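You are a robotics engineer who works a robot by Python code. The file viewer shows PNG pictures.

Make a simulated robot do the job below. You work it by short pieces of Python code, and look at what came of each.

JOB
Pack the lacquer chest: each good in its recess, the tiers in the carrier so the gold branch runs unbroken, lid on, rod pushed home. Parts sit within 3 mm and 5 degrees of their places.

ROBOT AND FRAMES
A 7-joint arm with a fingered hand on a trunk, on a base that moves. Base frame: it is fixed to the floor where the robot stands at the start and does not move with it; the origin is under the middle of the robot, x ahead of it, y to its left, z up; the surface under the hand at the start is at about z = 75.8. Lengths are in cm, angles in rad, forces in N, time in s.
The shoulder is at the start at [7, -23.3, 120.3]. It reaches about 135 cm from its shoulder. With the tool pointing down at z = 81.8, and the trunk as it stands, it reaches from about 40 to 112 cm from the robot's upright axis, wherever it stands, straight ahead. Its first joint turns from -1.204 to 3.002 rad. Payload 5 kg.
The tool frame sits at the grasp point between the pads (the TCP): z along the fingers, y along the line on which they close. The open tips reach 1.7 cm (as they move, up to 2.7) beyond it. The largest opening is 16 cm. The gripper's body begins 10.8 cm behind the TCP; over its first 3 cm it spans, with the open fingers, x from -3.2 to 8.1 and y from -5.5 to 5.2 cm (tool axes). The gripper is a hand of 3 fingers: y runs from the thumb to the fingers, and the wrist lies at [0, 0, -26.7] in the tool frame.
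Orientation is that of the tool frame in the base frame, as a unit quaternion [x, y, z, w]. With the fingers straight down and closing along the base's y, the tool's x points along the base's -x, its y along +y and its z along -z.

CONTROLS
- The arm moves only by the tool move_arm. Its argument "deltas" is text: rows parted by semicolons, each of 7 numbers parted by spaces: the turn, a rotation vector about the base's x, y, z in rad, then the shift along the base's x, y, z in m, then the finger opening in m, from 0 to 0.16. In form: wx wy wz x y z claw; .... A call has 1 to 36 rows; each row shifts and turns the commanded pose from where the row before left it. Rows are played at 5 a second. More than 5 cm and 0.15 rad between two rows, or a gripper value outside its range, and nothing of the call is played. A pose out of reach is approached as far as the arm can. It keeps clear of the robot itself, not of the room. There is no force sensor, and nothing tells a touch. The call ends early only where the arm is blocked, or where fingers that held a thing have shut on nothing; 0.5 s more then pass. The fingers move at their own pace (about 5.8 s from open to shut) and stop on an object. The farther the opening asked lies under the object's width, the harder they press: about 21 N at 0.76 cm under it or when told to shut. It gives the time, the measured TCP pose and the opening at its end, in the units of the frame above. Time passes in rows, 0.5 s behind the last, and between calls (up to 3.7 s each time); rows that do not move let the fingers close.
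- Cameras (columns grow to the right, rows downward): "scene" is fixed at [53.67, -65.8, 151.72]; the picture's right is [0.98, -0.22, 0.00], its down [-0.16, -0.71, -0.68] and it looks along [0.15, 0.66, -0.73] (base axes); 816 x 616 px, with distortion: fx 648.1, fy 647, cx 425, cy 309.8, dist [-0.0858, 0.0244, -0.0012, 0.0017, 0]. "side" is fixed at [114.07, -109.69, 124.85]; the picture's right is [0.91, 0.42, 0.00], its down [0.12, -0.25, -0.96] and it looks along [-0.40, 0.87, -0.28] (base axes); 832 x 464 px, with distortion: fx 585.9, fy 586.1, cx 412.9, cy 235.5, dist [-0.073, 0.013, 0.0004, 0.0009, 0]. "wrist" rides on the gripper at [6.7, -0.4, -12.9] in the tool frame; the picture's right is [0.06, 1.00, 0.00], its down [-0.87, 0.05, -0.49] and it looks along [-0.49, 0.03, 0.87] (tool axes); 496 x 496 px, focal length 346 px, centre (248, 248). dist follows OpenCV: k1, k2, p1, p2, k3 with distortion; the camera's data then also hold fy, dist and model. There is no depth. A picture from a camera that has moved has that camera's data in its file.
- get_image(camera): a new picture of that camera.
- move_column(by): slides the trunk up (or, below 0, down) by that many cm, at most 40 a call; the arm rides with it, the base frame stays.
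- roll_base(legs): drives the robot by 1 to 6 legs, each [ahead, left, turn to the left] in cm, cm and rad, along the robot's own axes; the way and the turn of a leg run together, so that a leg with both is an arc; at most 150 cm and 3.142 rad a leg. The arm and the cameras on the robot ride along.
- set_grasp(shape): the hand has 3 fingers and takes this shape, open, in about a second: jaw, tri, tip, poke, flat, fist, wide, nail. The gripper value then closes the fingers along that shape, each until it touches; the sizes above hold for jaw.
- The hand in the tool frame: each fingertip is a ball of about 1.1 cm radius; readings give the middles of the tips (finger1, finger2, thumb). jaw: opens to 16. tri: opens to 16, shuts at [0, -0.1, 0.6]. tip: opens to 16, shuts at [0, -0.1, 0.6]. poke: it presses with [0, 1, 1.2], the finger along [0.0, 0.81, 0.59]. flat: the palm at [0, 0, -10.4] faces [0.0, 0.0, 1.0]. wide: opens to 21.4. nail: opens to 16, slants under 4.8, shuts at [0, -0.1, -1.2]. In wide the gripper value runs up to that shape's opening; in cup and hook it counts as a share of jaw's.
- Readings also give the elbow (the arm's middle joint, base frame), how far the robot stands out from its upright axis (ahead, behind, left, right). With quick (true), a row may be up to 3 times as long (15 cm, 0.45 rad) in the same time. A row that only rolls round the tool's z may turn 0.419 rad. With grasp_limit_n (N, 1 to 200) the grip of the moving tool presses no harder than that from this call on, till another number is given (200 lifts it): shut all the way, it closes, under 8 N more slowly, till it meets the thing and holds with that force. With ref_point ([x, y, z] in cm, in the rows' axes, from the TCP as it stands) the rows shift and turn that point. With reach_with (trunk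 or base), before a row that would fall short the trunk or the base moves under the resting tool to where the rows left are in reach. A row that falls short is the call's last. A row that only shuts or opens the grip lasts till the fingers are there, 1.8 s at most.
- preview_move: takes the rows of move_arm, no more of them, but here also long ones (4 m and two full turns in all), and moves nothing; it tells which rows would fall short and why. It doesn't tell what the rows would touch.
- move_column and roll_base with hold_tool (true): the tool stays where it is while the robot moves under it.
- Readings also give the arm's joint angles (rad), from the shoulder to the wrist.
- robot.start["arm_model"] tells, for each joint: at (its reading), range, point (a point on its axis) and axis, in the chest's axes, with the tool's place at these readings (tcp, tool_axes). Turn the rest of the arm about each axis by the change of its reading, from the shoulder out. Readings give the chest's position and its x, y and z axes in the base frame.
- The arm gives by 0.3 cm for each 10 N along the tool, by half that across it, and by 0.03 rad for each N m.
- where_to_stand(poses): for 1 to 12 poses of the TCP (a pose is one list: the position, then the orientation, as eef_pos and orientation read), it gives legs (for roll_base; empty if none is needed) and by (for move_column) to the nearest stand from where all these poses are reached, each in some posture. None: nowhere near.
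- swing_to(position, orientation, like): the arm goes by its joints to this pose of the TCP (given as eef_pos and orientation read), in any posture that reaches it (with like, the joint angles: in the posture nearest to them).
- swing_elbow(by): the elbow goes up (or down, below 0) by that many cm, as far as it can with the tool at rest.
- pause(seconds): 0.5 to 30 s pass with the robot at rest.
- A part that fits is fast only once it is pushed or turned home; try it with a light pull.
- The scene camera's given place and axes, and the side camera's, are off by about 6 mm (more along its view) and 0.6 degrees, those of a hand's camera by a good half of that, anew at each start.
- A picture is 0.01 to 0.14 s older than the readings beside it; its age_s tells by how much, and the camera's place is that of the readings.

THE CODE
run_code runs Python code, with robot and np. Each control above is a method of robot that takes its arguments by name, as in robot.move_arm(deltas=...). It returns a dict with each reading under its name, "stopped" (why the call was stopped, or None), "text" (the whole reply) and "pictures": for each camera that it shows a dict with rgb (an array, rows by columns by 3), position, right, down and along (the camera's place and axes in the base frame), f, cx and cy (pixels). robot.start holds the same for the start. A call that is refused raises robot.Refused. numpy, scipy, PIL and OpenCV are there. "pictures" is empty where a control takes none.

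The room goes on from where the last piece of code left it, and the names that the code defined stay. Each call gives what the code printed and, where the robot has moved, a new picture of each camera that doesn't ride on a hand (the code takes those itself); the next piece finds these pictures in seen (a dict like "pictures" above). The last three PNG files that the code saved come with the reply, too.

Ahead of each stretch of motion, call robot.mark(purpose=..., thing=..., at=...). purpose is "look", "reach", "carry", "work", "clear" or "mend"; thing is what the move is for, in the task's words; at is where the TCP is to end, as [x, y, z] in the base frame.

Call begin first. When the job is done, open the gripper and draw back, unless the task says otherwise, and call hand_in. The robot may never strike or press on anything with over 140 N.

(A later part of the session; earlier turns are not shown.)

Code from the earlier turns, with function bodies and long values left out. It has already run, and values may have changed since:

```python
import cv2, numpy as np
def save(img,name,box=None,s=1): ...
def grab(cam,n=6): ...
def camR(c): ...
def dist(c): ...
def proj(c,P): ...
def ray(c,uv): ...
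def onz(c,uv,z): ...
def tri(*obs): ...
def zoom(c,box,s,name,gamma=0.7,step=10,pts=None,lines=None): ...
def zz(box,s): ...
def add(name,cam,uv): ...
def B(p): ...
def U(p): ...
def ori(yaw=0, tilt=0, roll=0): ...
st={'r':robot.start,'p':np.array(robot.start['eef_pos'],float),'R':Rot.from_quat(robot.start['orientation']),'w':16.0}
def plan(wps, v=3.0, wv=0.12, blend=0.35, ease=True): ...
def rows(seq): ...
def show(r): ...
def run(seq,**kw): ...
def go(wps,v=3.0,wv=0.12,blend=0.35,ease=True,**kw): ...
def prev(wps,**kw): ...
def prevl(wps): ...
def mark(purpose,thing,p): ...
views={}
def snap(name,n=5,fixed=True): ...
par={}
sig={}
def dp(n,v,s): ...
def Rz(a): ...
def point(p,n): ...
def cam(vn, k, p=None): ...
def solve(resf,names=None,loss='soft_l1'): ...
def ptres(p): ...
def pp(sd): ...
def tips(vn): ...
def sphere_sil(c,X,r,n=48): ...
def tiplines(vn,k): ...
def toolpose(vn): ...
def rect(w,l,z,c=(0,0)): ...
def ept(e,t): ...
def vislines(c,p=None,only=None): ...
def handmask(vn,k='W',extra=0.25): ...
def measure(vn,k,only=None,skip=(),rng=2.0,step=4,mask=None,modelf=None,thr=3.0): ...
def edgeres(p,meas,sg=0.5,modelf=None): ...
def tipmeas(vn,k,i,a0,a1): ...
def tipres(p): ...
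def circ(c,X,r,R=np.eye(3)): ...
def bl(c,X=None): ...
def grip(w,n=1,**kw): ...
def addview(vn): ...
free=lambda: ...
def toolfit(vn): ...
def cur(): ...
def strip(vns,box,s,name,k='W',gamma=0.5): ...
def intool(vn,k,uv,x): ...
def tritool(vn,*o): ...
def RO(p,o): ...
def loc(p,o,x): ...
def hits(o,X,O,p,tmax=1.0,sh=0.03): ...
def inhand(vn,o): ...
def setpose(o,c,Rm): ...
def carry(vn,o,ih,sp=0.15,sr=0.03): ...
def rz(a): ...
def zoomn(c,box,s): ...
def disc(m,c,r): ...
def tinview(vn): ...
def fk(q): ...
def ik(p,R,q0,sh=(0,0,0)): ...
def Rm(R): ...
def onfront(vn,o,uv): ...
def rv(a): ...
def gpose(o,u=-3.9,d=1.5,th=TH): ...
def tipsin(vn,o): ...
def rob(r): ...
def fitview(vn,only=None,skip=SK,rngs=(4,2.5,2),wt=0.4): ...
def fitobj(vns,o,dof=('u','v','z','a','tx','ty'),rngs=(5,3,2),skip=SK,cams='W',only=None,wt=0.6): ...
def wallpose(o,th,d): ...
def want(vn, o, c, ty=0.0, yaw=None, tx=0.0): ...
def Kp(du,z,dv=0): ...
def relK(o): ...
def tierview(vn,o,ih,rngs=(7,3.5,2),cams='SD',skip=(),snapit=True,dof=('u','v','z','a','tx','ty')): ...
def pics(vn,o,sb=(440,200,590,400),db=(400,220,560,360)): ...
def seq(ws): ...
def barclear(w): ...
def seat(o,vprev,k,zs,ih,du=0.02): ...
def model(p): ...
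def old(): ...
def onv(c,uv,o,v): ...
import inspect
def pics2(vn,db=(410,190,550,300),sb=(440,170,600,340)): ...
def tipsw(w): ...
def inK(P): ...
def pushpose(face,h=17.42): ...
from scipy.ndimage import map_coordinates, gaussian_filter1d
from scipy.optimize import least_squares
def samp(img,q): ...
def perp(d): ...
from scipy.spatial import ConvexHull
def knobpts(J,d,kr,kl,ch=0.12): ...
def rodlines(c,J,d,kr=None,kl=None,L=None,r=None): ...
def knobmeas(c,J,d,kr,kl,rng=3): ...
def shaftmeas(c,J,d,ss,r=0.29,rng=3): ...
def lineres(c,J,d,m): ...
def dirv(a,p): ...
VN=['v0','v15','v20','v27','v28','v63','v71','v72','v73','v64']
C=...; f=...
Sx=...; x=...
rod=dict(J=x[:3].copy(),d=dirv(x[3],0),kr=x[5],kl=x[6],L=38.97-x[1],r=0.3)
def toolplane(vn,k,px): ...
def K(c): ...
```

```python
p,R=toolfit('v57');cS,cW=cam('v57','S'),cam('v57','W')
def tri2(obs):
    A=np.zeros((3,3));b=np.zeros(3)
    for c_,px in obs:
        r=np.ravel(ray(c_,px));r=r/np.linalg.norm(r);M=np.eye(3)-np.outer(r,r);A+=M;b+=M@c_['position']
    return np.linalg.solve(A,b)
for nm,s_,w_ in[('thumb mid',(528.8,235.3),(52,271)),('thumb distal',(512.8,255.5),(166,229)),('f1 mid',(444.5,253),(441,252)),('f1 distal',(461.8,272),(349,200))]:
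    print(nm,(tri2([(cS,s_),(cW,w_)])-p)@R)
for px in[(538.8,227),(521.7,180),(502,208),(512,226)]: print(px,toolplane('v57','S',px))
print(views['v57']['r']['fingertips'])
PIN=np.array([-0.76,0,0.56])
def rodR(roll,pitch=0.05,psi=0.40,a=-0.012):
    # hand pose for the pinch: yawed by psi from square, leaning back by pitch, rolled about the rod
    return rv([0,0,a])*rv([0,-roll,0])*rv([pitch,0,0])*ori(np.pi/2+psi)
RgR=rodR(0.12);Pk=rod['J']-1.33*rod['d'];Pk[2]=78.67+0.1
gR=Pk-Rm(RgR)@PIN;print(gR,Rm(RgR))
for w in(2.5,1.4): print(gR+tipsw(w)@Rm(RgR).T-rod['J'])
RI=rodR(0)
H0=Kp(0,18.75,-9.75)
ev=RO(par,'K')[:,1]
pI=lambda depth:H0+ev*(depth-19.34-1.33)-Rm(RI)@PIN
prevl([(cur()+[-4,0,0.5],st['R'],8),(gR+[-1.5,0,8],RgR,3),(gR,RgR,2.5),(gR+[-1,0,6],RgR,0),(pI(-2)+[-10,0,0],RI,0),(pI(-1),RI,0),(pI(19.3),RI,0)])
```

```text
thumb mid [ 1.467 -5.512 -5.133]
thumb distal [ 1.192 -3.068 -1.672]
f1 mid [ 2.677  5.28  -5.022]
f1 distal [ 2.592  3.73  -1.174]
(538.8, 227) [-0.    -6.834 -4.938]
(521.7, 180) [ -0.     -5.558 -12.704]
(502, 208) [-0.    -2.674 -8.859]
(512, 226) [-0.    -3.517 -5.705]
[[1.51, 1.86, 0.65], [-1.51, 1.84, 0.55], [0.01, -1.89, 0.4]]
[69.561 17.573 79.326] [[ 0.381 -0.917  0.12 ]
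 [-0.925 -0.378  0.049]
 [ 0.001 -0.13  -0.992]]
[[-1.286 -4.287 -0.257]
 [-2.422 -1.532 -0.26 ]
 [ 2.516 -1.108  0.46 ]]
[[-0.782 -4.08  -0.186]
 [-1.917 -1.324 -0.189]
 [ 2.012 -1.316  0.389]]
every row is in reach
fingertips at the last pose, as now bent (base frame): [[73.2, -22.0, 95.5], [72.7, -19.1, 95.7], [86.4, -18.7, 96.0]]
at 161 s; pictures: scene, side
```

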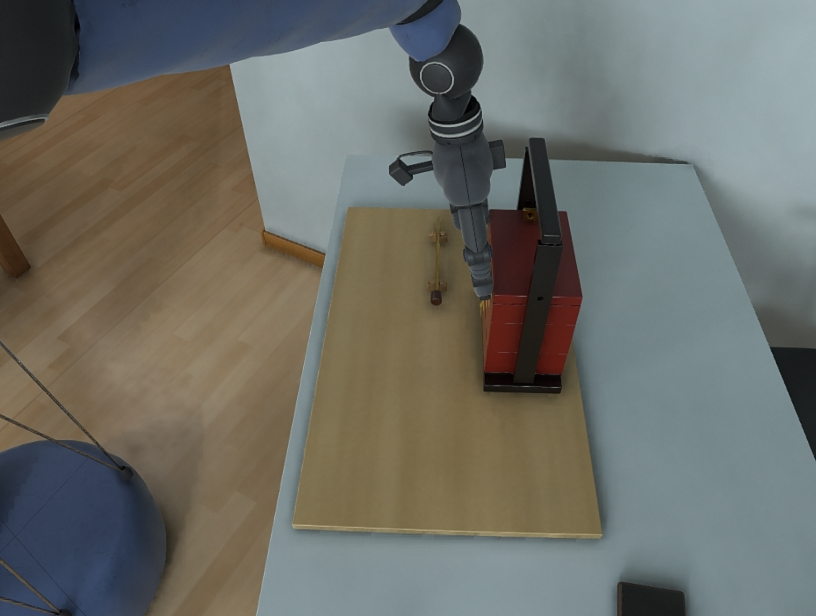

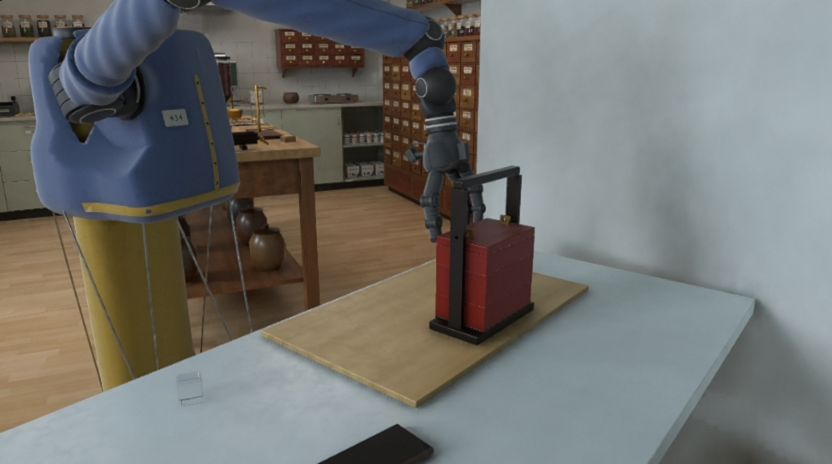

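```python
def handballs(w):
    T=tipsw(w);o=[]
    for i,t in enumerate(T):
        y=abs(t[1])
        if i<2: ch=[t,[t[0],np.interp(y,[1,1.85,4,9],[3.1,3.73,5.4,8.7]),-1.5],[t[0],np.interp(y,[1,1.85,4,9],[5.1,5.3,5.9,7]),-5.1],[t[0]*1.1,3.4,-11]];rr=[1.12,1.55,1.7,1.8]
        else: ch=[t,[0,-np.interp(y,[1,1.9,4,9],[2.4,3.07,4.7,8.4]),-1.8],[0,-np.interp(y,[1,1.9,4,9],[5.2,5.5,6.1,6.8]),-5.2],[0,-3.4,-12]];rr=[1.22,1.65,1.9,2.2]
        for j in range(3):
            for s in np.linspace(0,1,5): o.append([*((1-s)*np.array(ch[j])+s*np.array(ch[j+1])),rr[j] if s==0 else rr[j+1] if s==1 else min(rr[j],1.45)])
    o+=[[6.7,-0.4,-12.9,2.2],[-3.5,0,-13.5,2.3]]+[[0,y,-13.8,3.4] for y in(-2.2,0,2)]
    return np.array(o)
def boxd(P,lo,hi): return np.linalg.norm(np.maximum(0,np.maximum(np.array(lo)-P,P-np.array(hi))),axis=1)
BOX={'stack':([-5.45,-8.5,0],[5.55,8.5,17.75]),'post':([-1.4,-9.75,0],[1.4,-8.82,27.5]),'bar':([-1.03,-9.7,27.5],[1.03,9.7,28.9]),'base':([-6.2,-10.3,0],[6.2,10.3,2.05])}
def clear(p,R,w):
    Hb=handballs(w);P=inK(p+Hb[:,:3]@Rm(R).T)
    return {k:round(float(np.min(boxd(P,*v)-Hb[:,3])),2) for k,v in BOX.items()}
Pk[2]=78.67+0.14;gR=Pk-Rm(RgR)@PIN
c0=cur();err=np.array([-0.08,0.0,-0.06])
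wps=[(c0+[-3.2,0.1,0],ori(0.2,0.17),10.6),(np.array([67.3,14.6,90.5]),ori(1.15,0.14),6.6),(gR+[-0.5,0,2.6]-err,RgR,2.7)]
pl=plan(wps,v=2.0,wv=0.135)
for q,Q,w in pl: print(U(q),round(w,1),clear(U(q),Q,w))
print(clear(gR,RgR,2.6),clear(pI(19.34),RI,1.2))
prev(wps,v=2.0,wv=0.135)
```

```text
[73.863 12.287 94.951] 11.3 {'stack': 0.37, 'post': 4.72, 'bar': 4.23, 'base': 14.17}
[72.544 12.328 94.951] 11.0 {'stack': 1.4, 'post': 5.75, 'bar': 5.41, 'base': 14.35}
[71.147 12.473 94.736] 10.4 {'stack': 2.3, 'post': 6.72, 'bar': 6.64, 'base': 14.35}
[70.574 12.766 94.157] 9.9 {'stack': 2.21, 'post': 6.85, 'bar': 7.13, 'base': 13.86}
[70.04  13.064 93.561] 9.4 {'stack': 2.14, 'post': 7.12, 'bar': 7.68, 'base': 13.35}
[69.507 13.363 92.965] 8.8 {'stack': 2.05, 'post': 7.35, 'bar': 8.33, 'base': 12.84}
[68.973 13.662 92.369] 8.3 {'stack': 2.12, 'post': 7.74, 'bar': 8.61, 'base': 12.34}
[68.446 13.963 91.768] 7.7 {'stack': 2.31, 'post': 8.29, 'bar': 8.95, 'base': 11.84}
[68.041 14.283 91.07 ] 7.2 {'stack': 2.48, 'post': 8.91, 'bar': 9.35, 'base': 11.25}
[67.803 14.631 90.241] 6.7 {'stack': 2.06, 'post': 9.59, 'bar': 9.55, 'base': 10.51}
[67.73  15.006 89.28 ] 6.1 {'stack': 1.7, 'post': 10.27, 'bar': 9.59, 'base': 9.64}
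[67.823 15.408 88.189] 5.5 {'stack': 1.45, 'post': 10.99, 'bar': 9.58, 'base': 8.62}
[68.065 15.835 86.979] 5.0 {'stack': 1.19, 'post': 11.77, 'bar': 9.57, 'base': 7.49}
[68.332 16.266 85.75 ] 4.4 {'stack': 0.99, 'post': 12.05, 'bar': 9.69, 'base': 6.38}
[68.599 16.697 84.521] 3.8 {'stack': 0.85, 'post': 11.27, 'bar': 9.94, 'base': 5.35}
[68.866 17.128 83.292] 3.3 {'stack': 0.8, 'post': 10.6, 'bar': 10.31, 'base': 4.45}
[69.053 17.43  82.432] 2.9 {'stack': 0.8, 'post': 10.23, 'bar': 10.65, 'base': 3.92}
[69.141 17.573 82.026] 2.7 {'stack': 0.81, 'post': 10.09, 'bar': 10.83, 'base': 3.71}
{'stack': 0.4, 'post': 9.75, 'bar': 12.28, 'base': 2.3} {'stack': 1.56, 'post': 0.22, 'bar': 1.4, 'base': 15.53}
every row is in reach
fingertips at the last pose, as now bent (base frame): [[65.1, -2.3, 80.5], [64.6, 0.6, 80.5], [78.2, 1.1, 82.4]]
at 161 s; pictures: scene, side
```

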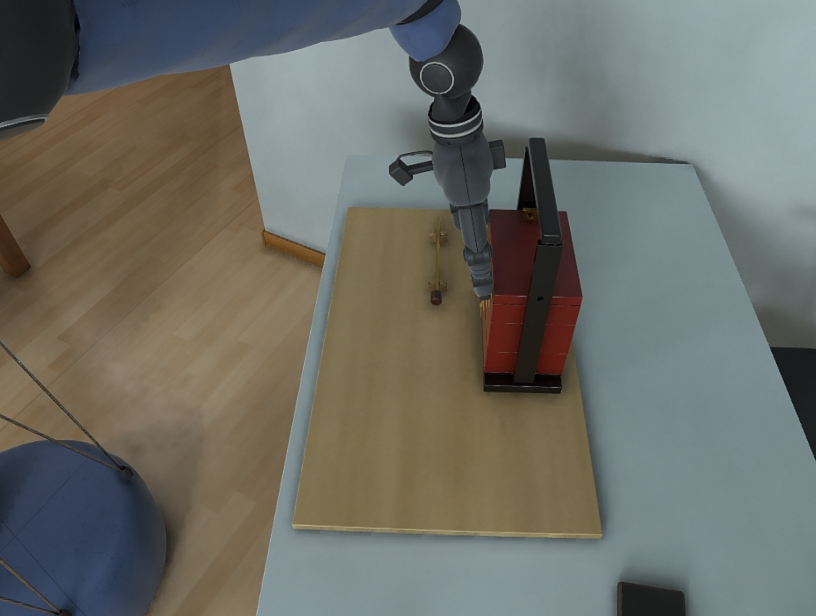

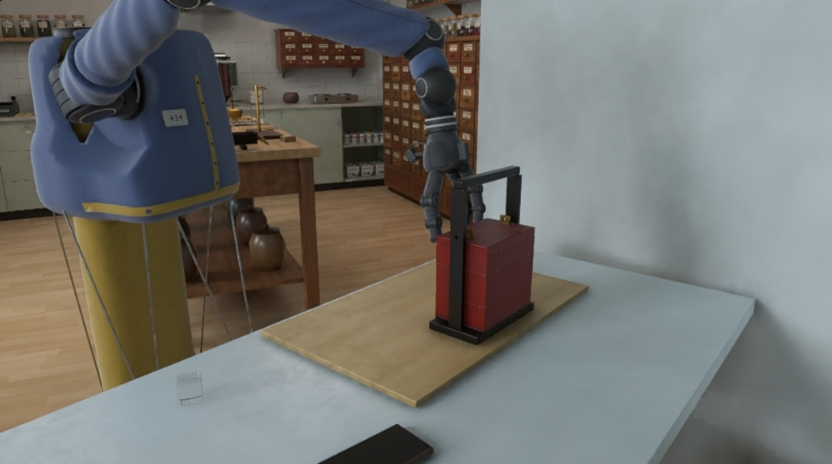

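```python
wps=[(c0+[-3.2,0.1,0],ori(0.2,0.17),10.6),(np.array([66.6,14.6,90.5]),ori(1.15,0.14),6.6),(gR+[-0.7,0,2.6]-err,RgR,2.7)]
mark('reach','rod',gR)
go(wps,v=2.0,wv=0.135)
for n in('u','v','z'): sig['L'+n]=(par['L'+n],0.1)
tierview('v74','L',None,cams='SD')
V=views['v74'];cW=cam('v74','W');cS=cam('v74','S');cD=cam('v74','D')
zoom(V['W'],(0,0,496,496),2.5,'a.png',step=20,lines=vislines(cW,only='ABCKPL')+rodlines(cW,rod['J'],rod['d'])+tiplines('v74','W'))
zoom(V['S'],(370,170,530,330),7,'c.png',gamma=0.7,lines=rodlines(cS,rod['J'],rod['d'])+tiplines('v74','S'))
zoom(V['D'],(370,220,500,330),9,'b.png',gamma=0.7,lines=rodlines(cD,rod['J'],rod['d'])+tiplines('v74','D'))
```

```text
t 165.4 stopped None uvz [68.914 17.739 81.94 ] cmd [68.941 17.573 82.026] rot err [0.004 0.002 0.001] w 2.65 
 tips [[1.48, 2.36, 0.57], [-1.49, 2.51, 0.55], [-0.08, -2.31, 0.41]] q [1.887, 0.283, -2.185, 1.473, -1.007, 0.234, -0.511] elbow [40.13, -29.93, 135.37]
v74 med px 0.51 tool [68.815 17.607 81.958] err [-0.126  0.034 -0.068] [ 0.004  0.001 -0.001] corr [-0.062  0.015 -0.079 -0.001 -0.     0.001]
L in carrier frame [ 0.084 -0.009 16.025] yaw 0.0018 tx 0.0031 ty 0.0100
at 165 s; pictures: scene, side, a.png, c.png, b.png
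```

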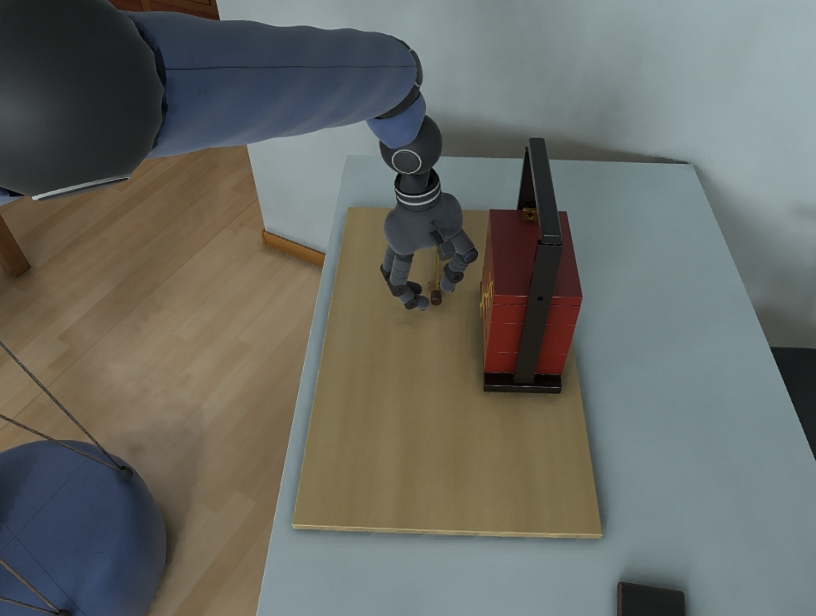

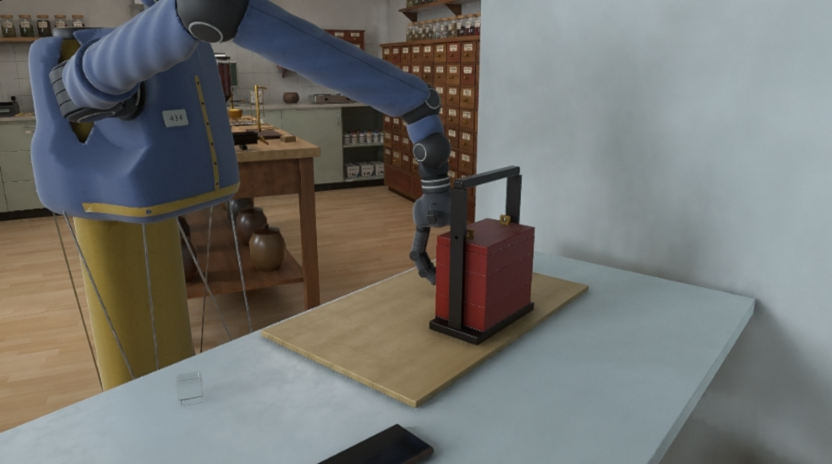

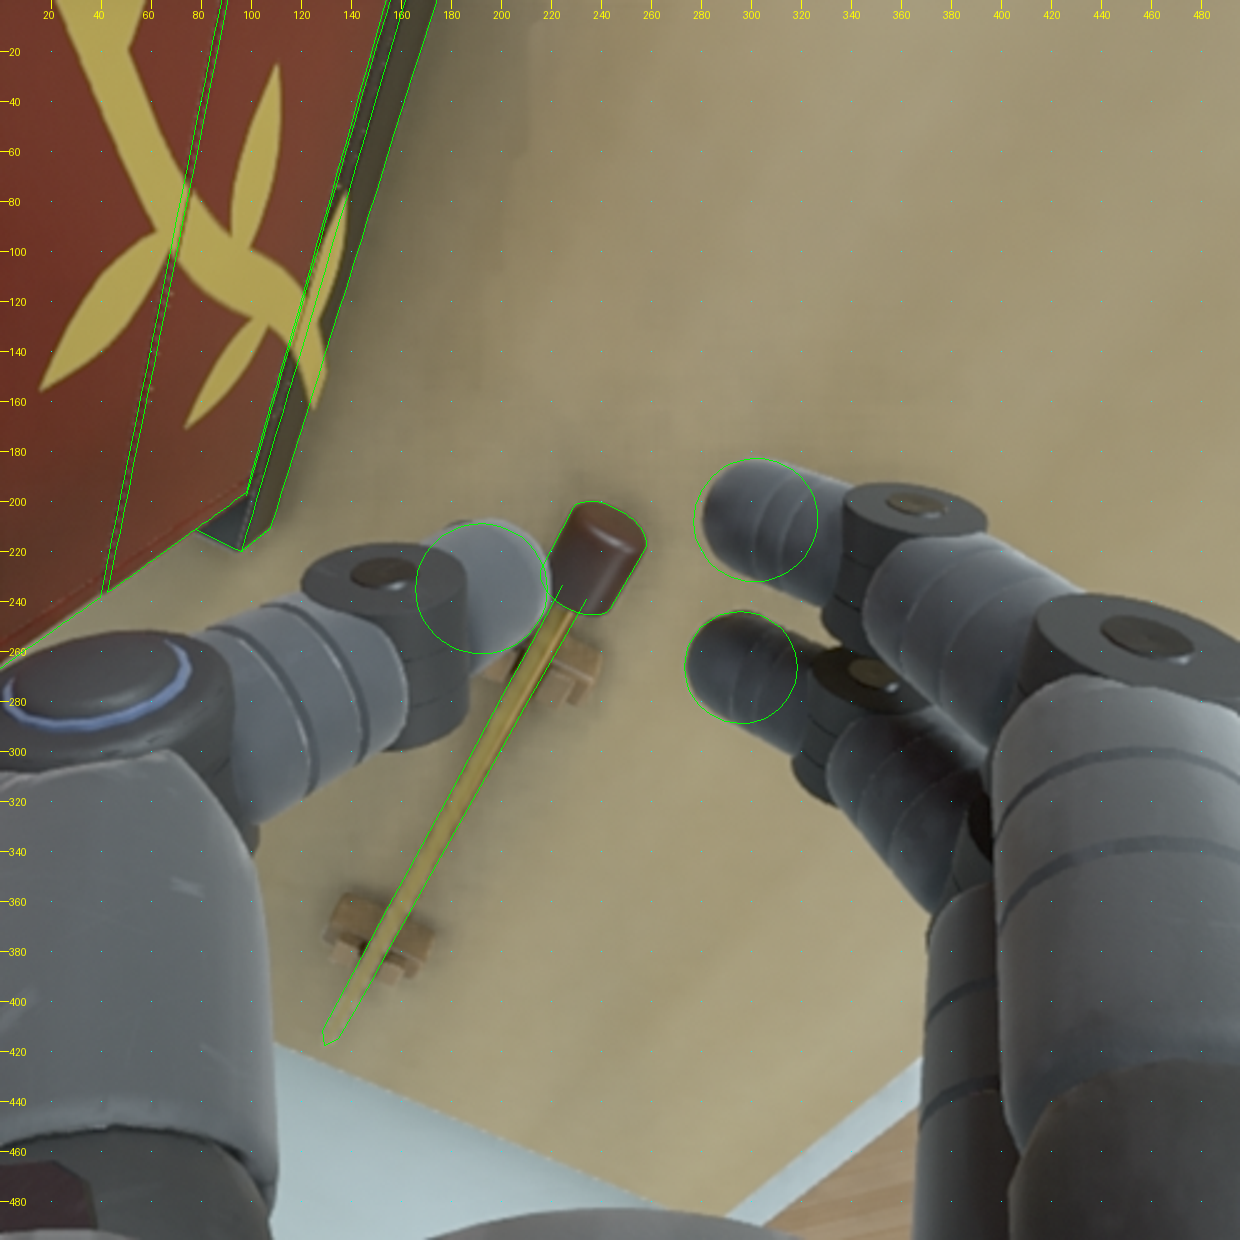

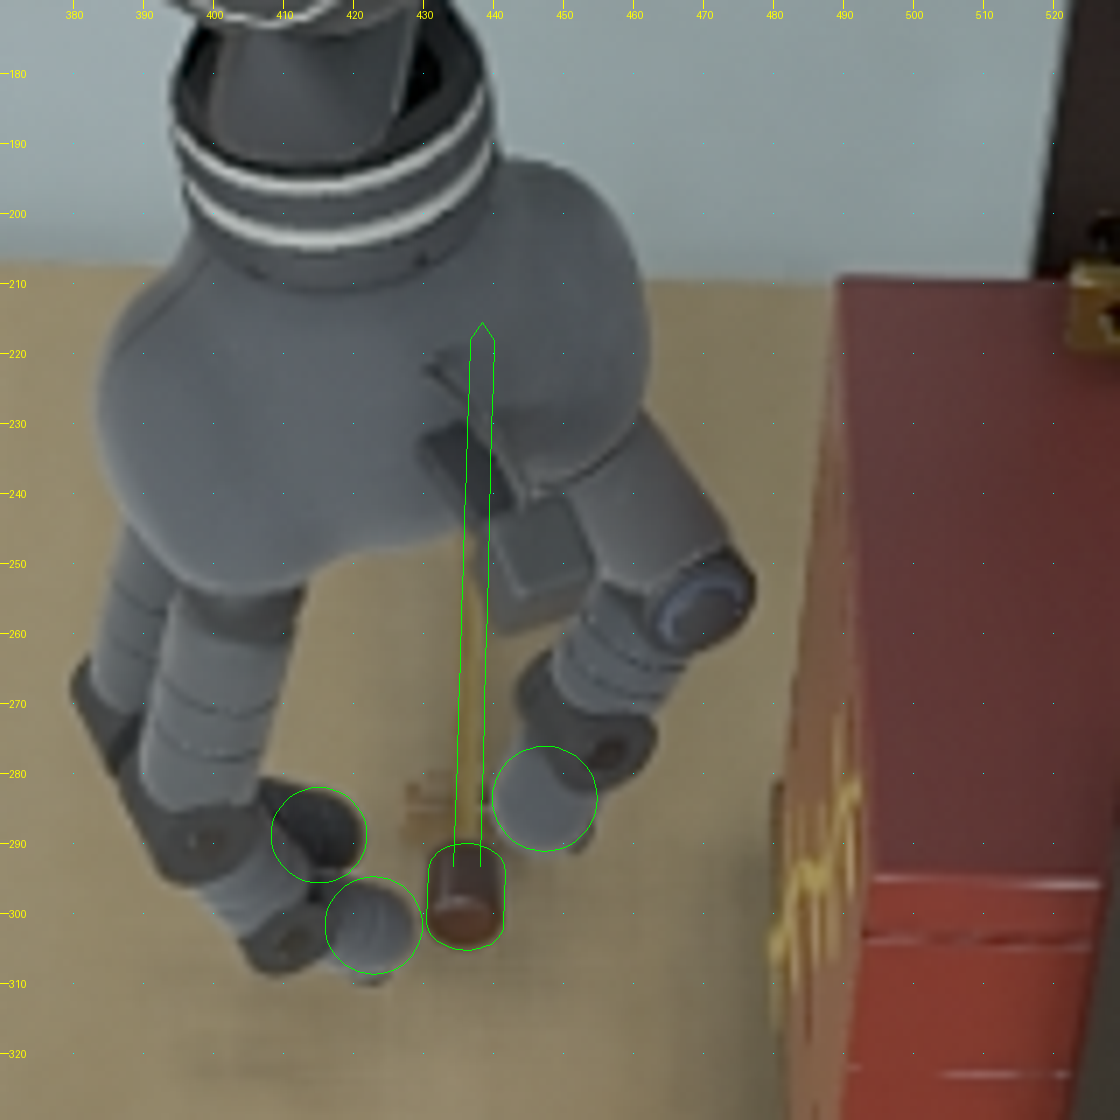

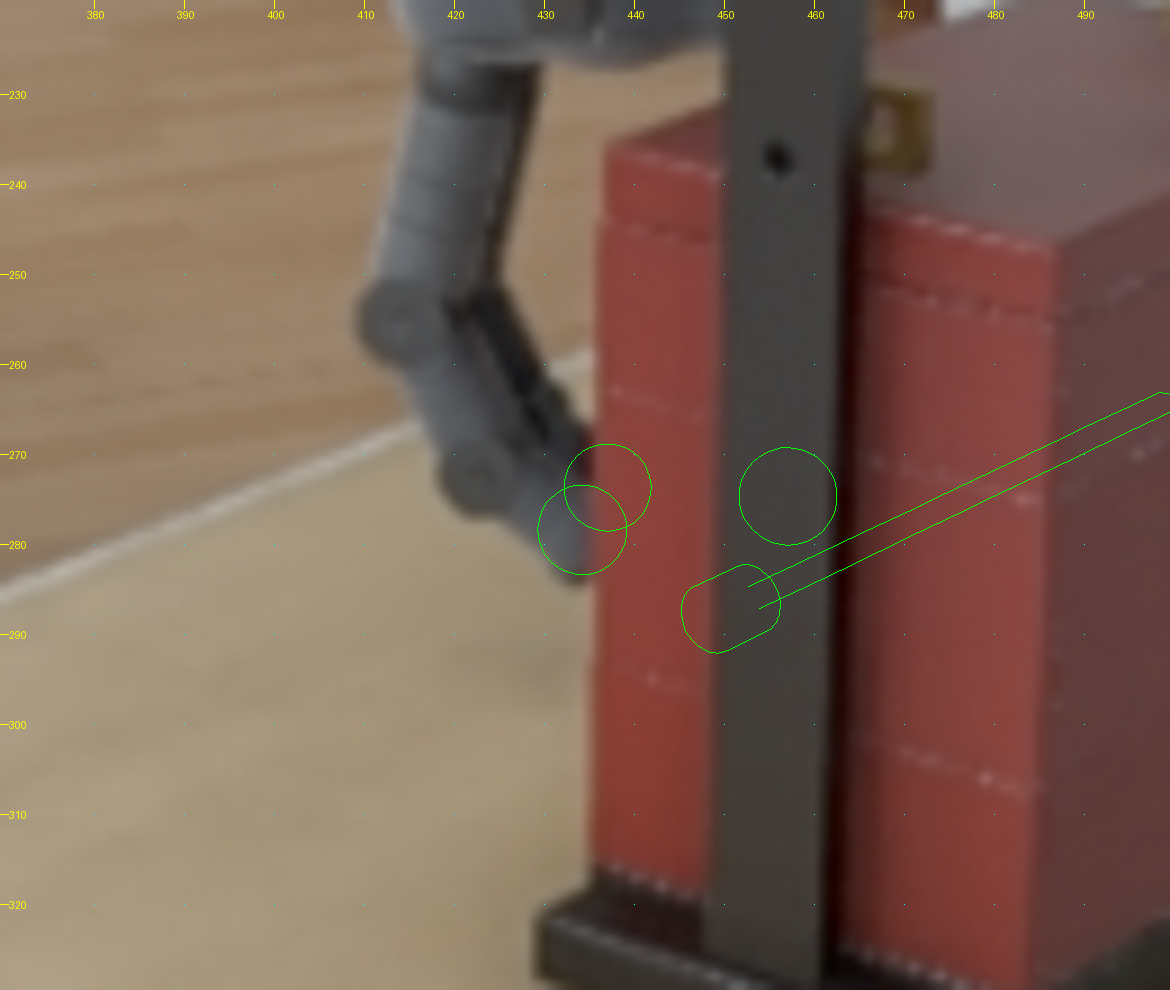

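```python
print(onz(cS,(477.5,254),87.7))
Pk[2]=78.67+0.21;gR=Pk-Rm(RgR)@PIN
err=np.array([-0.10,0.03,-0.06])
mark('reach','rod',gR)
go([(gR+[-0.08,0,1.2]-err,RgR,2.7),(gR+[-0.03,0,0]-err,RgR,2.35)],v=0.9)
tierview('v75','L',None,cams='SD')
V=views['v75'];cW=cam('v75','W');cS=cam('v75','S');cD=cam('v75','D')
p,R=toolfit('v75');print(p-gR,p+np.array(V['r']['fingertips'])@R.T-rod['J'])
zoom(V['W'],(0,0,496,496),2.5,'a.png',step=20,lines=vislines(cW,only='ABCKPL')+rodlines(cW,rod['J'],rod['d'])+tiplines('v75','W'))
zoom(V['S'],(370,170,530,330),7,'c.png',gamma=0.7,lines=rodlines(cS,rod['J'],rod['d'])+tiplines('v75','S'))
```

```text
[75.289 19.113 87.7  ]
t 166.8 stopped None uvz [69.603 17.624 79.55 ] cmd [69.631 17.543 79.496] rot err [ 0.004  0.002 -0.001] w 2.54 
 tips [[1.48, 2.36, 0.57], [-1.53, 2.32, 0.61], [0.03, -2.38, 0.51]] q [1.855, 0.278, -2.192, 1.447, -0.991, 0.218, -0.524] elbow [40.77, -29.78, 133.48]
v75 med px 0.46 tool [69.505 17.481 79.492] err [-0.126 -0.061 -0.004] [ 0.004  0.003 -0.002] corr [-0.068  0.008 -0.067 -0.    -0.001 -0.   ]
L in carrier frame [ 0.086 -0.009 16.017] yaw 0.0020 tx 0.0042 ty 0.0120
[-0.056 -0.091  0.056] [[-1.387 -4.378 -0.039]
 [-2.488 -1.576 -0.063]
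 [ 2.405 -1.258  0.634]]
at 167 s; pictures: scene, side, a.png, c.png
```

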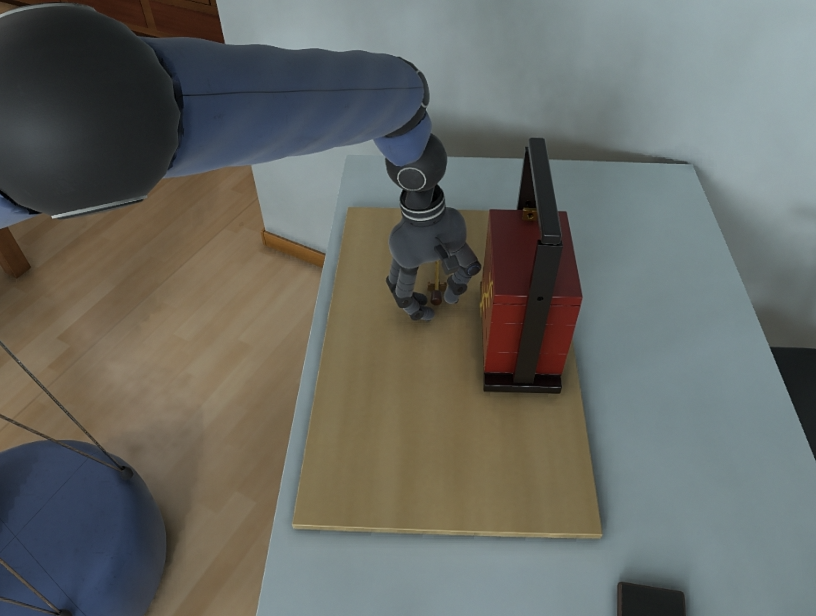

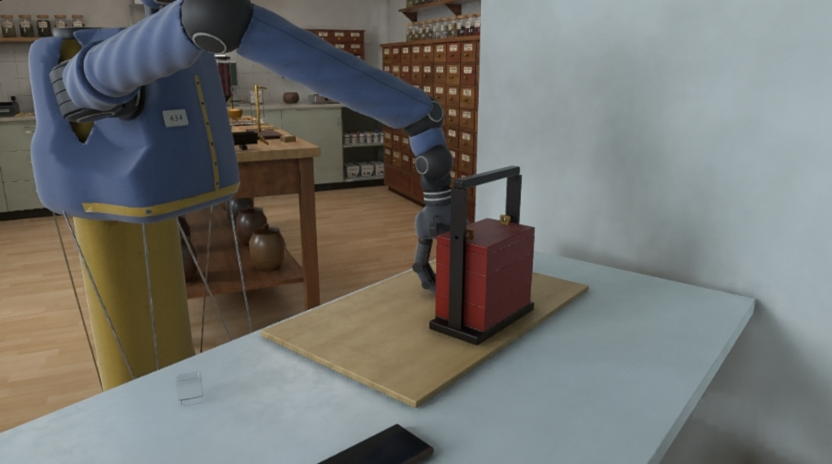

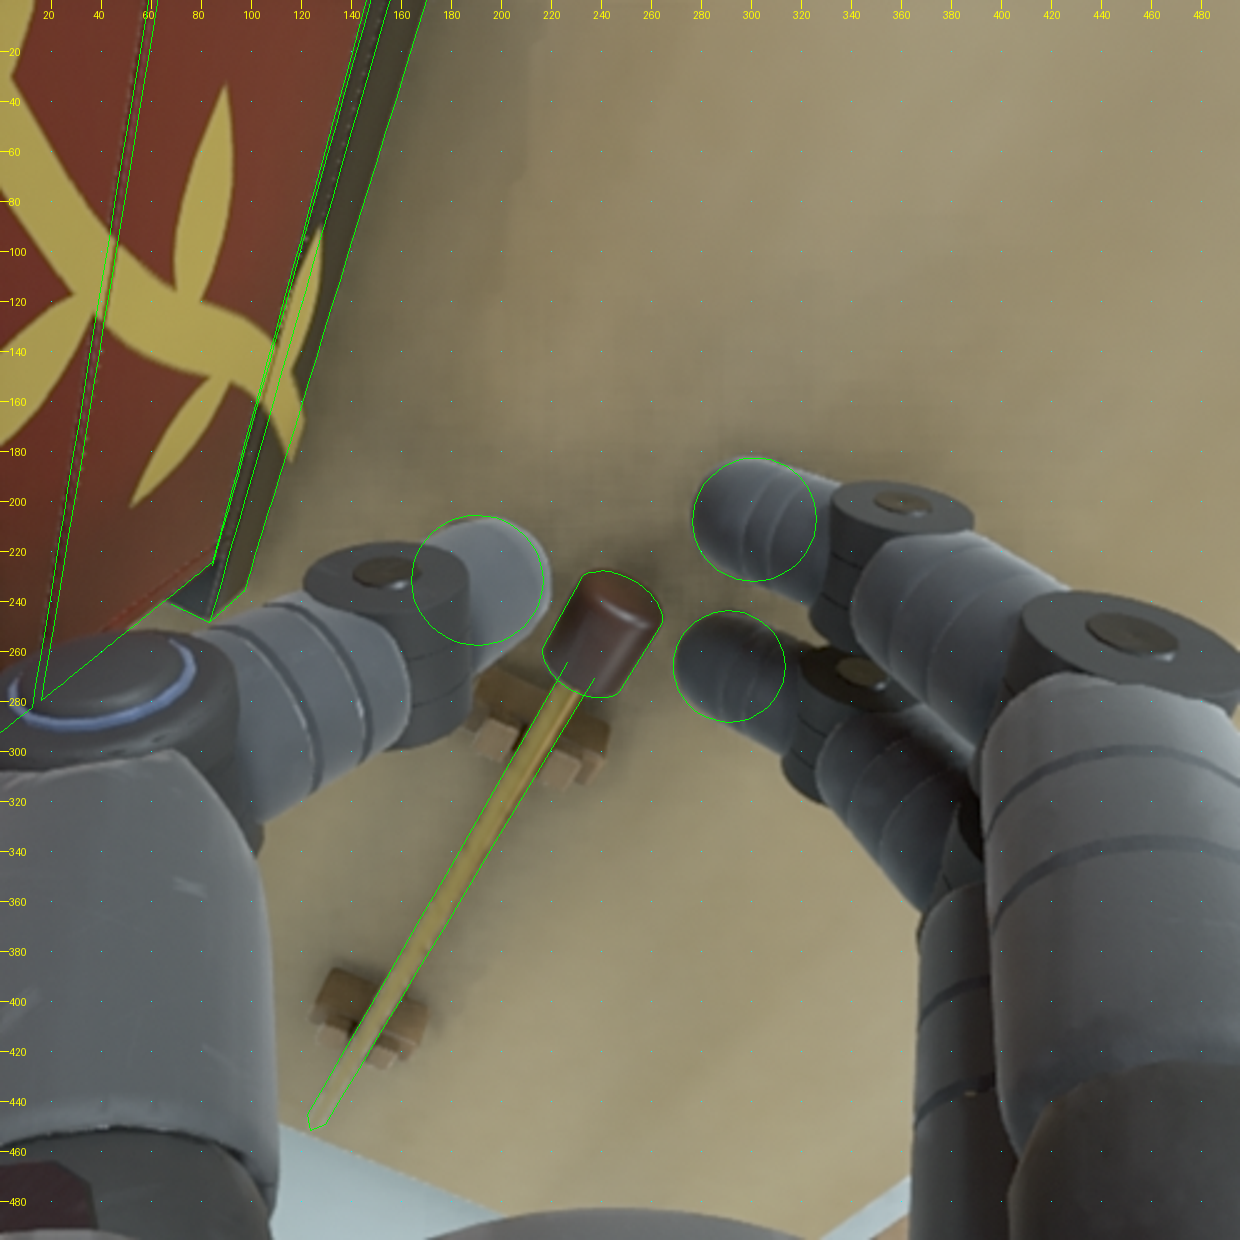

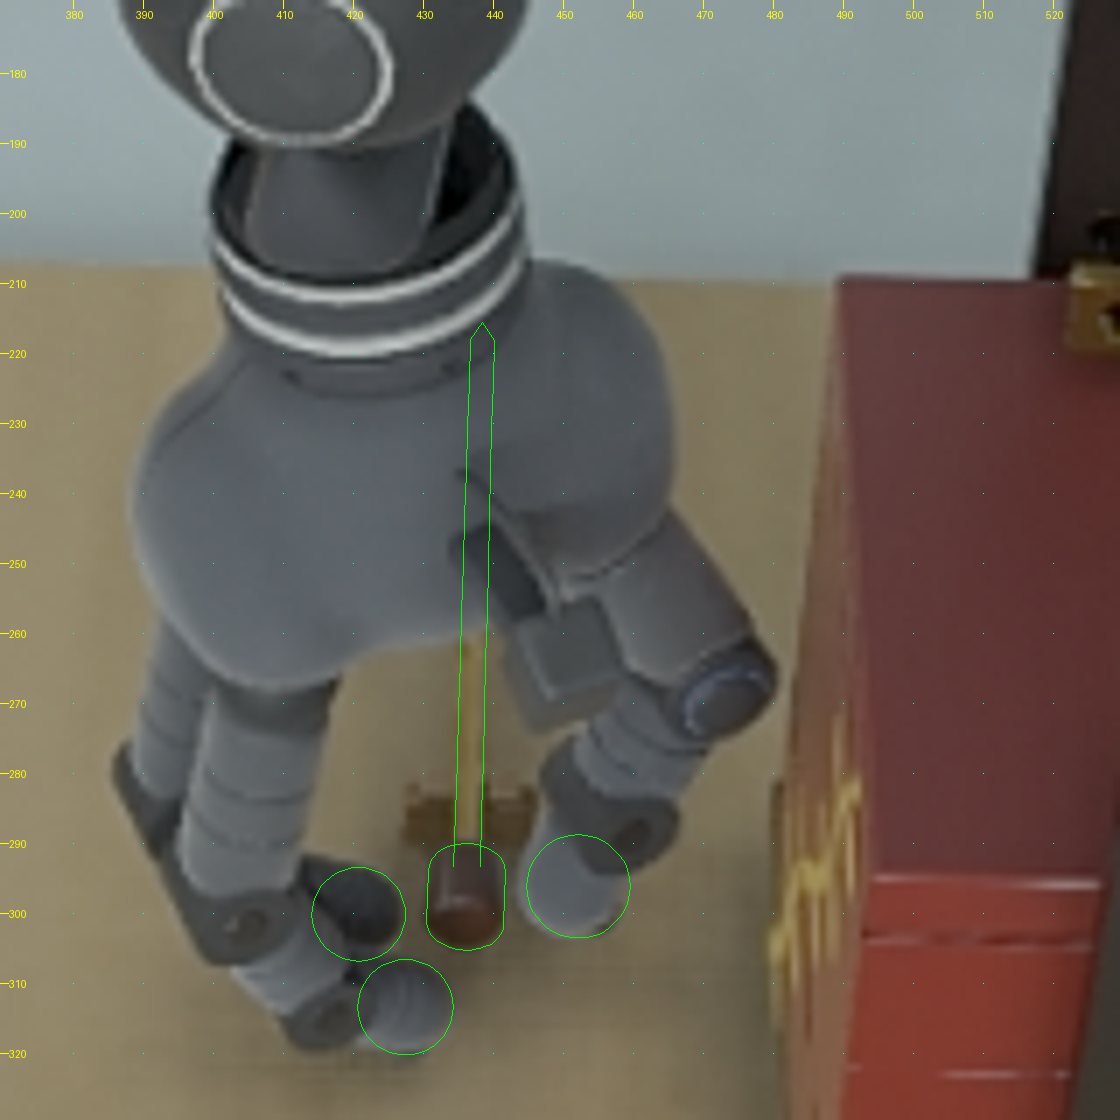

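```python
a=cur()+[0.08,0.07,-0.13]
mark('reach','rod',a)
run(seq([(a,RgR,2.1),(a,RgR,1.7),(a,RgR,1.3),(a,RgR,0.9),(a,RgR,0),(a,RgR,0)]),grasp_limit_n=200)
def rodfit(vn,J,d,cams='WS',ssW=np.arange(0.8,18.4,0.6),ssS=np.arange(0.8,18.4,0.6),ssD=np.arange(0.8,18.4,0.6),knob='WS',pri=(0.3,0.05,0.05),rngs=(6,3,2),off={}):
    x0=np.r_[J,np.arctan2(-d[0],d[1]),np.arcsin(d[2])];x=x0.copy();Cs={k:cam(vn,k) for k in set(cams+knob)}
    M={k:handmask(vn,k,0.05) for k in Cs};ss=dict(W=ssW,S=ssS,D=ssD)
    ok=lambda k,p:M[k][int(round(p[1])),int(round(p[0]))]==0
    for rng in rngs:
        J,d=x[:3],dirv(*x[3:5])
        Km={k:[m for m in knobmeas(Cs[k],J,d,rod['kr'],rod['kl'],rng if k=='W' else max(1.5,rng/2)) if ok(k,m[0])] for k in knob}
        Sm={k:[m for m in shaftmeas(Cs[k],J,d,ss[k],0.3,rng if k=='W' else max(1.5,rng/2)) if ok(k,m[1])] for k in cams}
        def ff(x):
            J,d=x[:3],dirv(*x[3:5]);o=[];kp=knobpts(J,d,rod['kr'],rod['kl'])
            for k in Km:
                q=proj(Cs[k],kp);o+=[np.max((q-p)@n) for p,n in Km[k]]
            for k in Sm: o+=list(lineres(Cs[k],J,d,Sm[k]))
            return np.r_[o,0.4*(x-x0)/np.r_[[pri[0]]*3,pri[1],pri[2]]]
        s=least_squares(ff,x,loss='soft_l1',f_scale=0.4);x=s.x
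    print(vn,'rod J',x[:3],'yaw %.4f pitch %.4f'%(x[3]-par['Ka'],x[4]),'med %.2f'%np.median(abs(s.fun)),{k:len(v) for k,v in Km.items()},{k:len(v) for k,v in Sm.items()})
    return x[:3],dirv(*x[3:5])
tierview('v76','L',None,cams='SD')
J,d=rodfit('v76',rod['J'],rod['d'],ssW=np.r_[0.8,1.4,np.arange(4.5,13,0.6),17,17.6,18.2],ssS=np.arange(3.5,7,0.6),pri=(0.3,0.05,0.005))
V=views['v76'];cW=cam('v76','W');cS=cam('v76','S')
p,R=toolfit('v76');print(p-gR,p+np.array(V['r']['fingertips'])@R.T-J)
zoom(V['W'],(90,170,400,480),4,'a.png',step=20,lines=rodlines(cW,J,d)+tiplines('v76','W'))
zoom(V['S'],(380,240,500,330),9,'c.png',gamma=0.7,lines=rodlines(cS,J,d))
```

```text
t 168.8 stopped None uvz [69.753 17.724 79.33 ] cmd [69.711 17.613 79.366] rot err [ 0.003  0.    -0.001] w 1.24 
 tips [[1.49, 0.31, 0.1], [-1.46, 1.59, 0.5], [-0.01, -1.45, 0.35]] q [1.854, 0.278, -2.192, 1.445, -0.988, 0.216, -0.525] elbow [40.89, -29.65, 133.44]
v76 med px 0.39 tool [69.705 17.645 79.222] err [-0.006  0.032 -0.144] [ 0.007  0.001 -0.001] corr [-0.042 -0.009  0.001  0.    -0.001 -0.001]
L in carrier frame [ 0.083  0.003 16.02 ] yaw 0.0021 tx 0.0009 ty 0.0154
v76 rod J [69.341 19.75  78.4  ] yaw -0.0142 pitch -0.0011 med 0.14 {'W': 12, 'S': 5} {'W': 19, 'S': 6}
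[ 0.144  0.072 -0.214] [[ 0.658 -3.595  0.672]
 [-1.589 -1.325  0.126]
 [ 1.733 -1.532  0.665]]
at 169 s; pictures: scene, side, a.png, c.png
```

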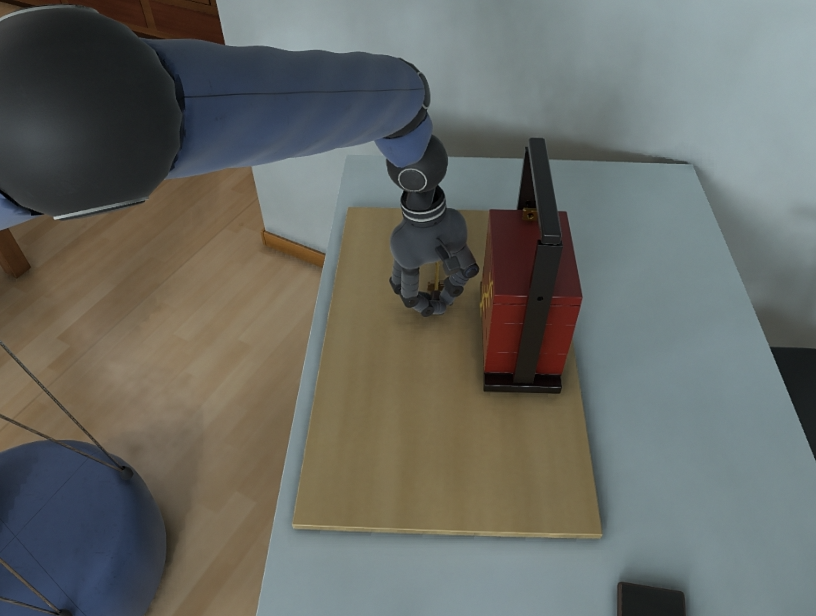

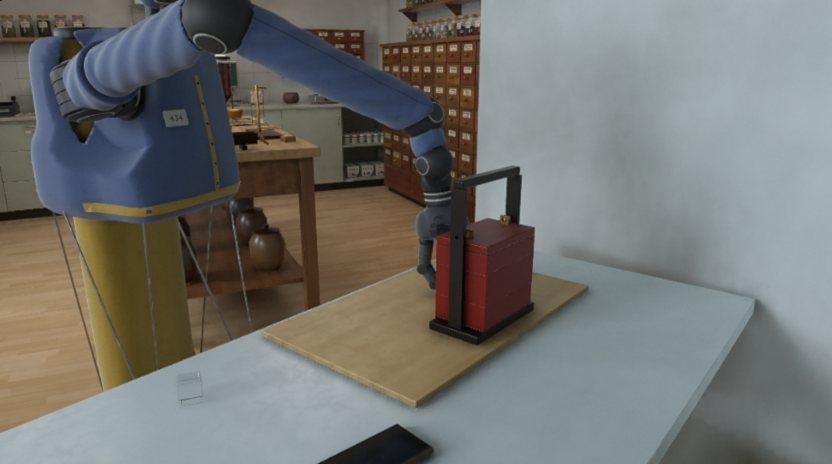

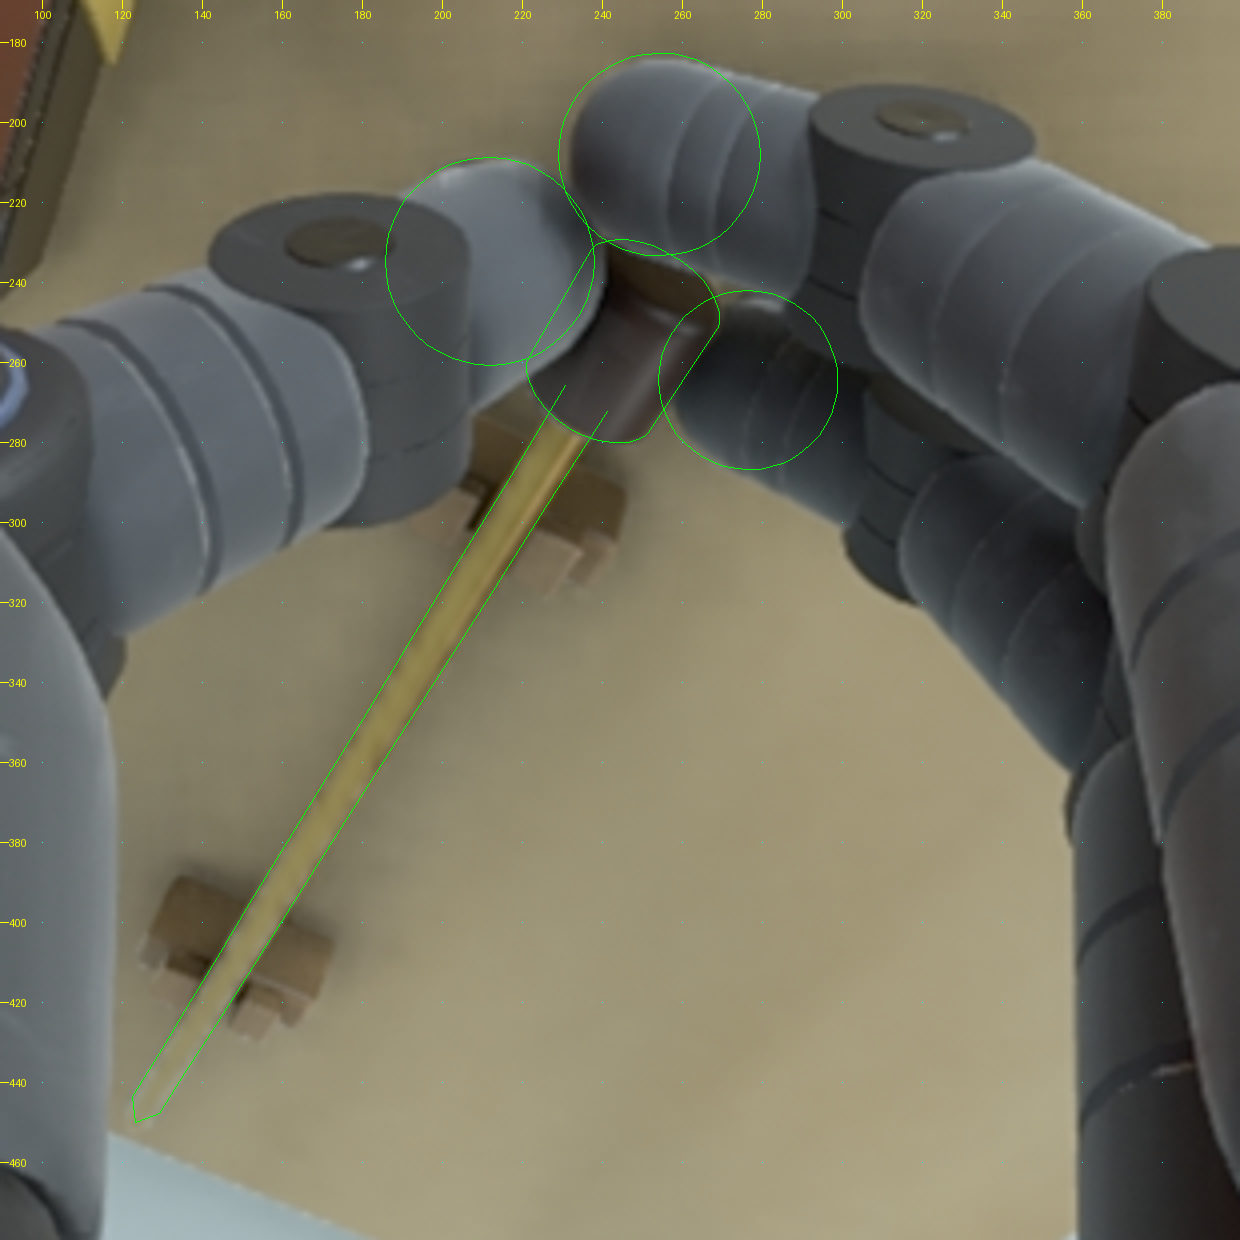

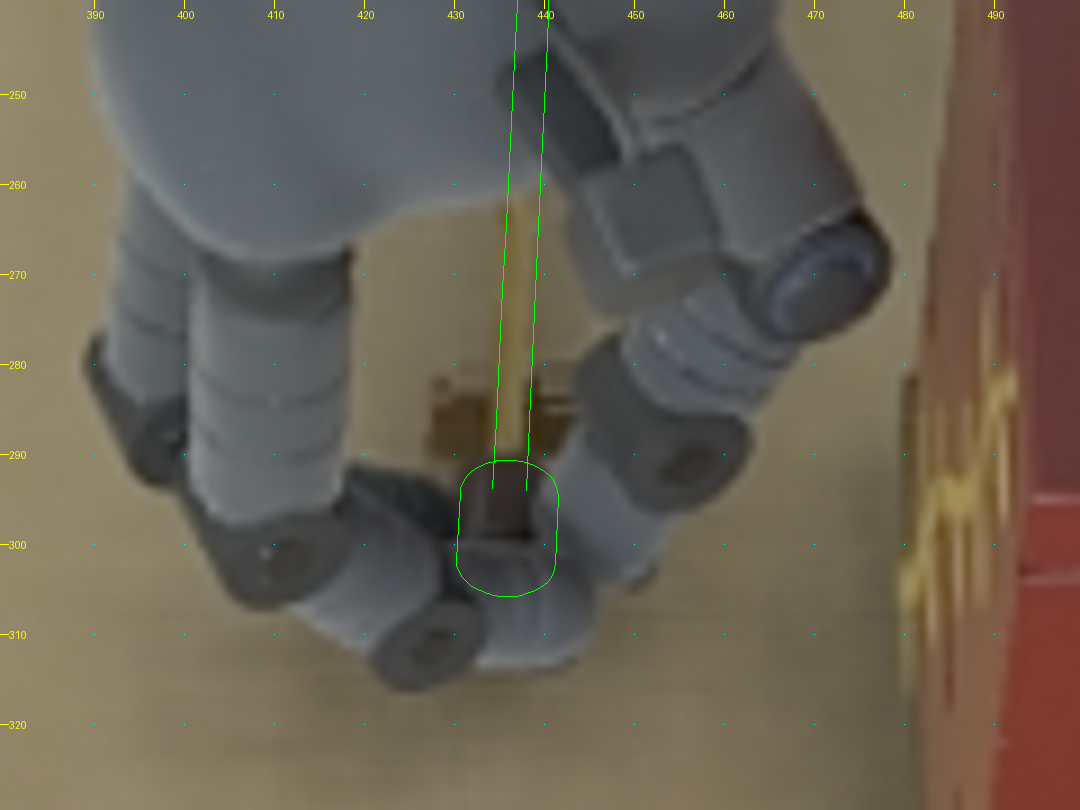

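```python
c0=cur();a=c0+[0.0,0,1.35]
mark('carry','rod',a)
run(seq([(c0+[0.04,0,0.15],RgR,0),(c0+[0.06,0,0.45],RgR,0),(c0+[0.04,0,0.9],RgR,0),(a,RgR,0)]))
tierview('v77','L',None,cams='SD')
J,d=rodfit('v77',rod['J']+[-0.1,0,1.2],rod['d'],ssW=np.r_[0.8,1.4,np.arange(2,18.3,0.6)],ssS=np.arange(1.5,7,0.6),pri=(0.2,0.05,0.05),knob='W')
V=views['v77'];cW=cam('v77','W');cS=cam('v77','S')
p,R=toolfit('v77');print(p-gR,p+np.array(V['r']['fingertips'])@R.T-J)
zoom(V['W'],(90,170,400,480),4,'a.png',step=20,lines=rodlines(cW,J,d))
zoom(V['S'],(380,230,500,330),9,'c.png',gamma=0.7,lines=rodlines(cS,J,d))
```

```text
t 169.9 stopped None uvz [69.538 17.556 80.72 ] cmd [69.711 17.613 80.716] rot err [0.004 0.002 0.001] w 1.02 
 tips [[1.56, 0.32, 0.04], [-1.47, 1.83, 0.72], [0.03, -1.09, 0.22]] q [1.868, 0.279, -2.187, 1.449, -1.002, 0.229, -0.529] elbow [40.39, -29.68, 134.13]
v77 med px 0.52 tool [69.543 17.459 80.625] err [-0.168 -0.154 -0.091] [ 0.001 -0.     0.   ] corr [-0.025 -0.055 -0.115 -0.002  0.001 -0.001]
L in carrier frame [ 0.078  0.005 16.042] yaw 0.0017 tx -0.0036 ty 0.0157
v77 rod J [69.014 19.367 79.744] yaw -0.0281 pitch -0.0826 med 0.09 {'W': 12} {'W': 29, 'S': 9}
[-0.018 -0.114  1.189] [[ 0.835 -3.47   0.799]
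 [-1.622 -1.205 -0.07 ]
 [ 1.566 -1.513  0.805]]
at 170 s; pictures: scene, side, a.png, c.png
```

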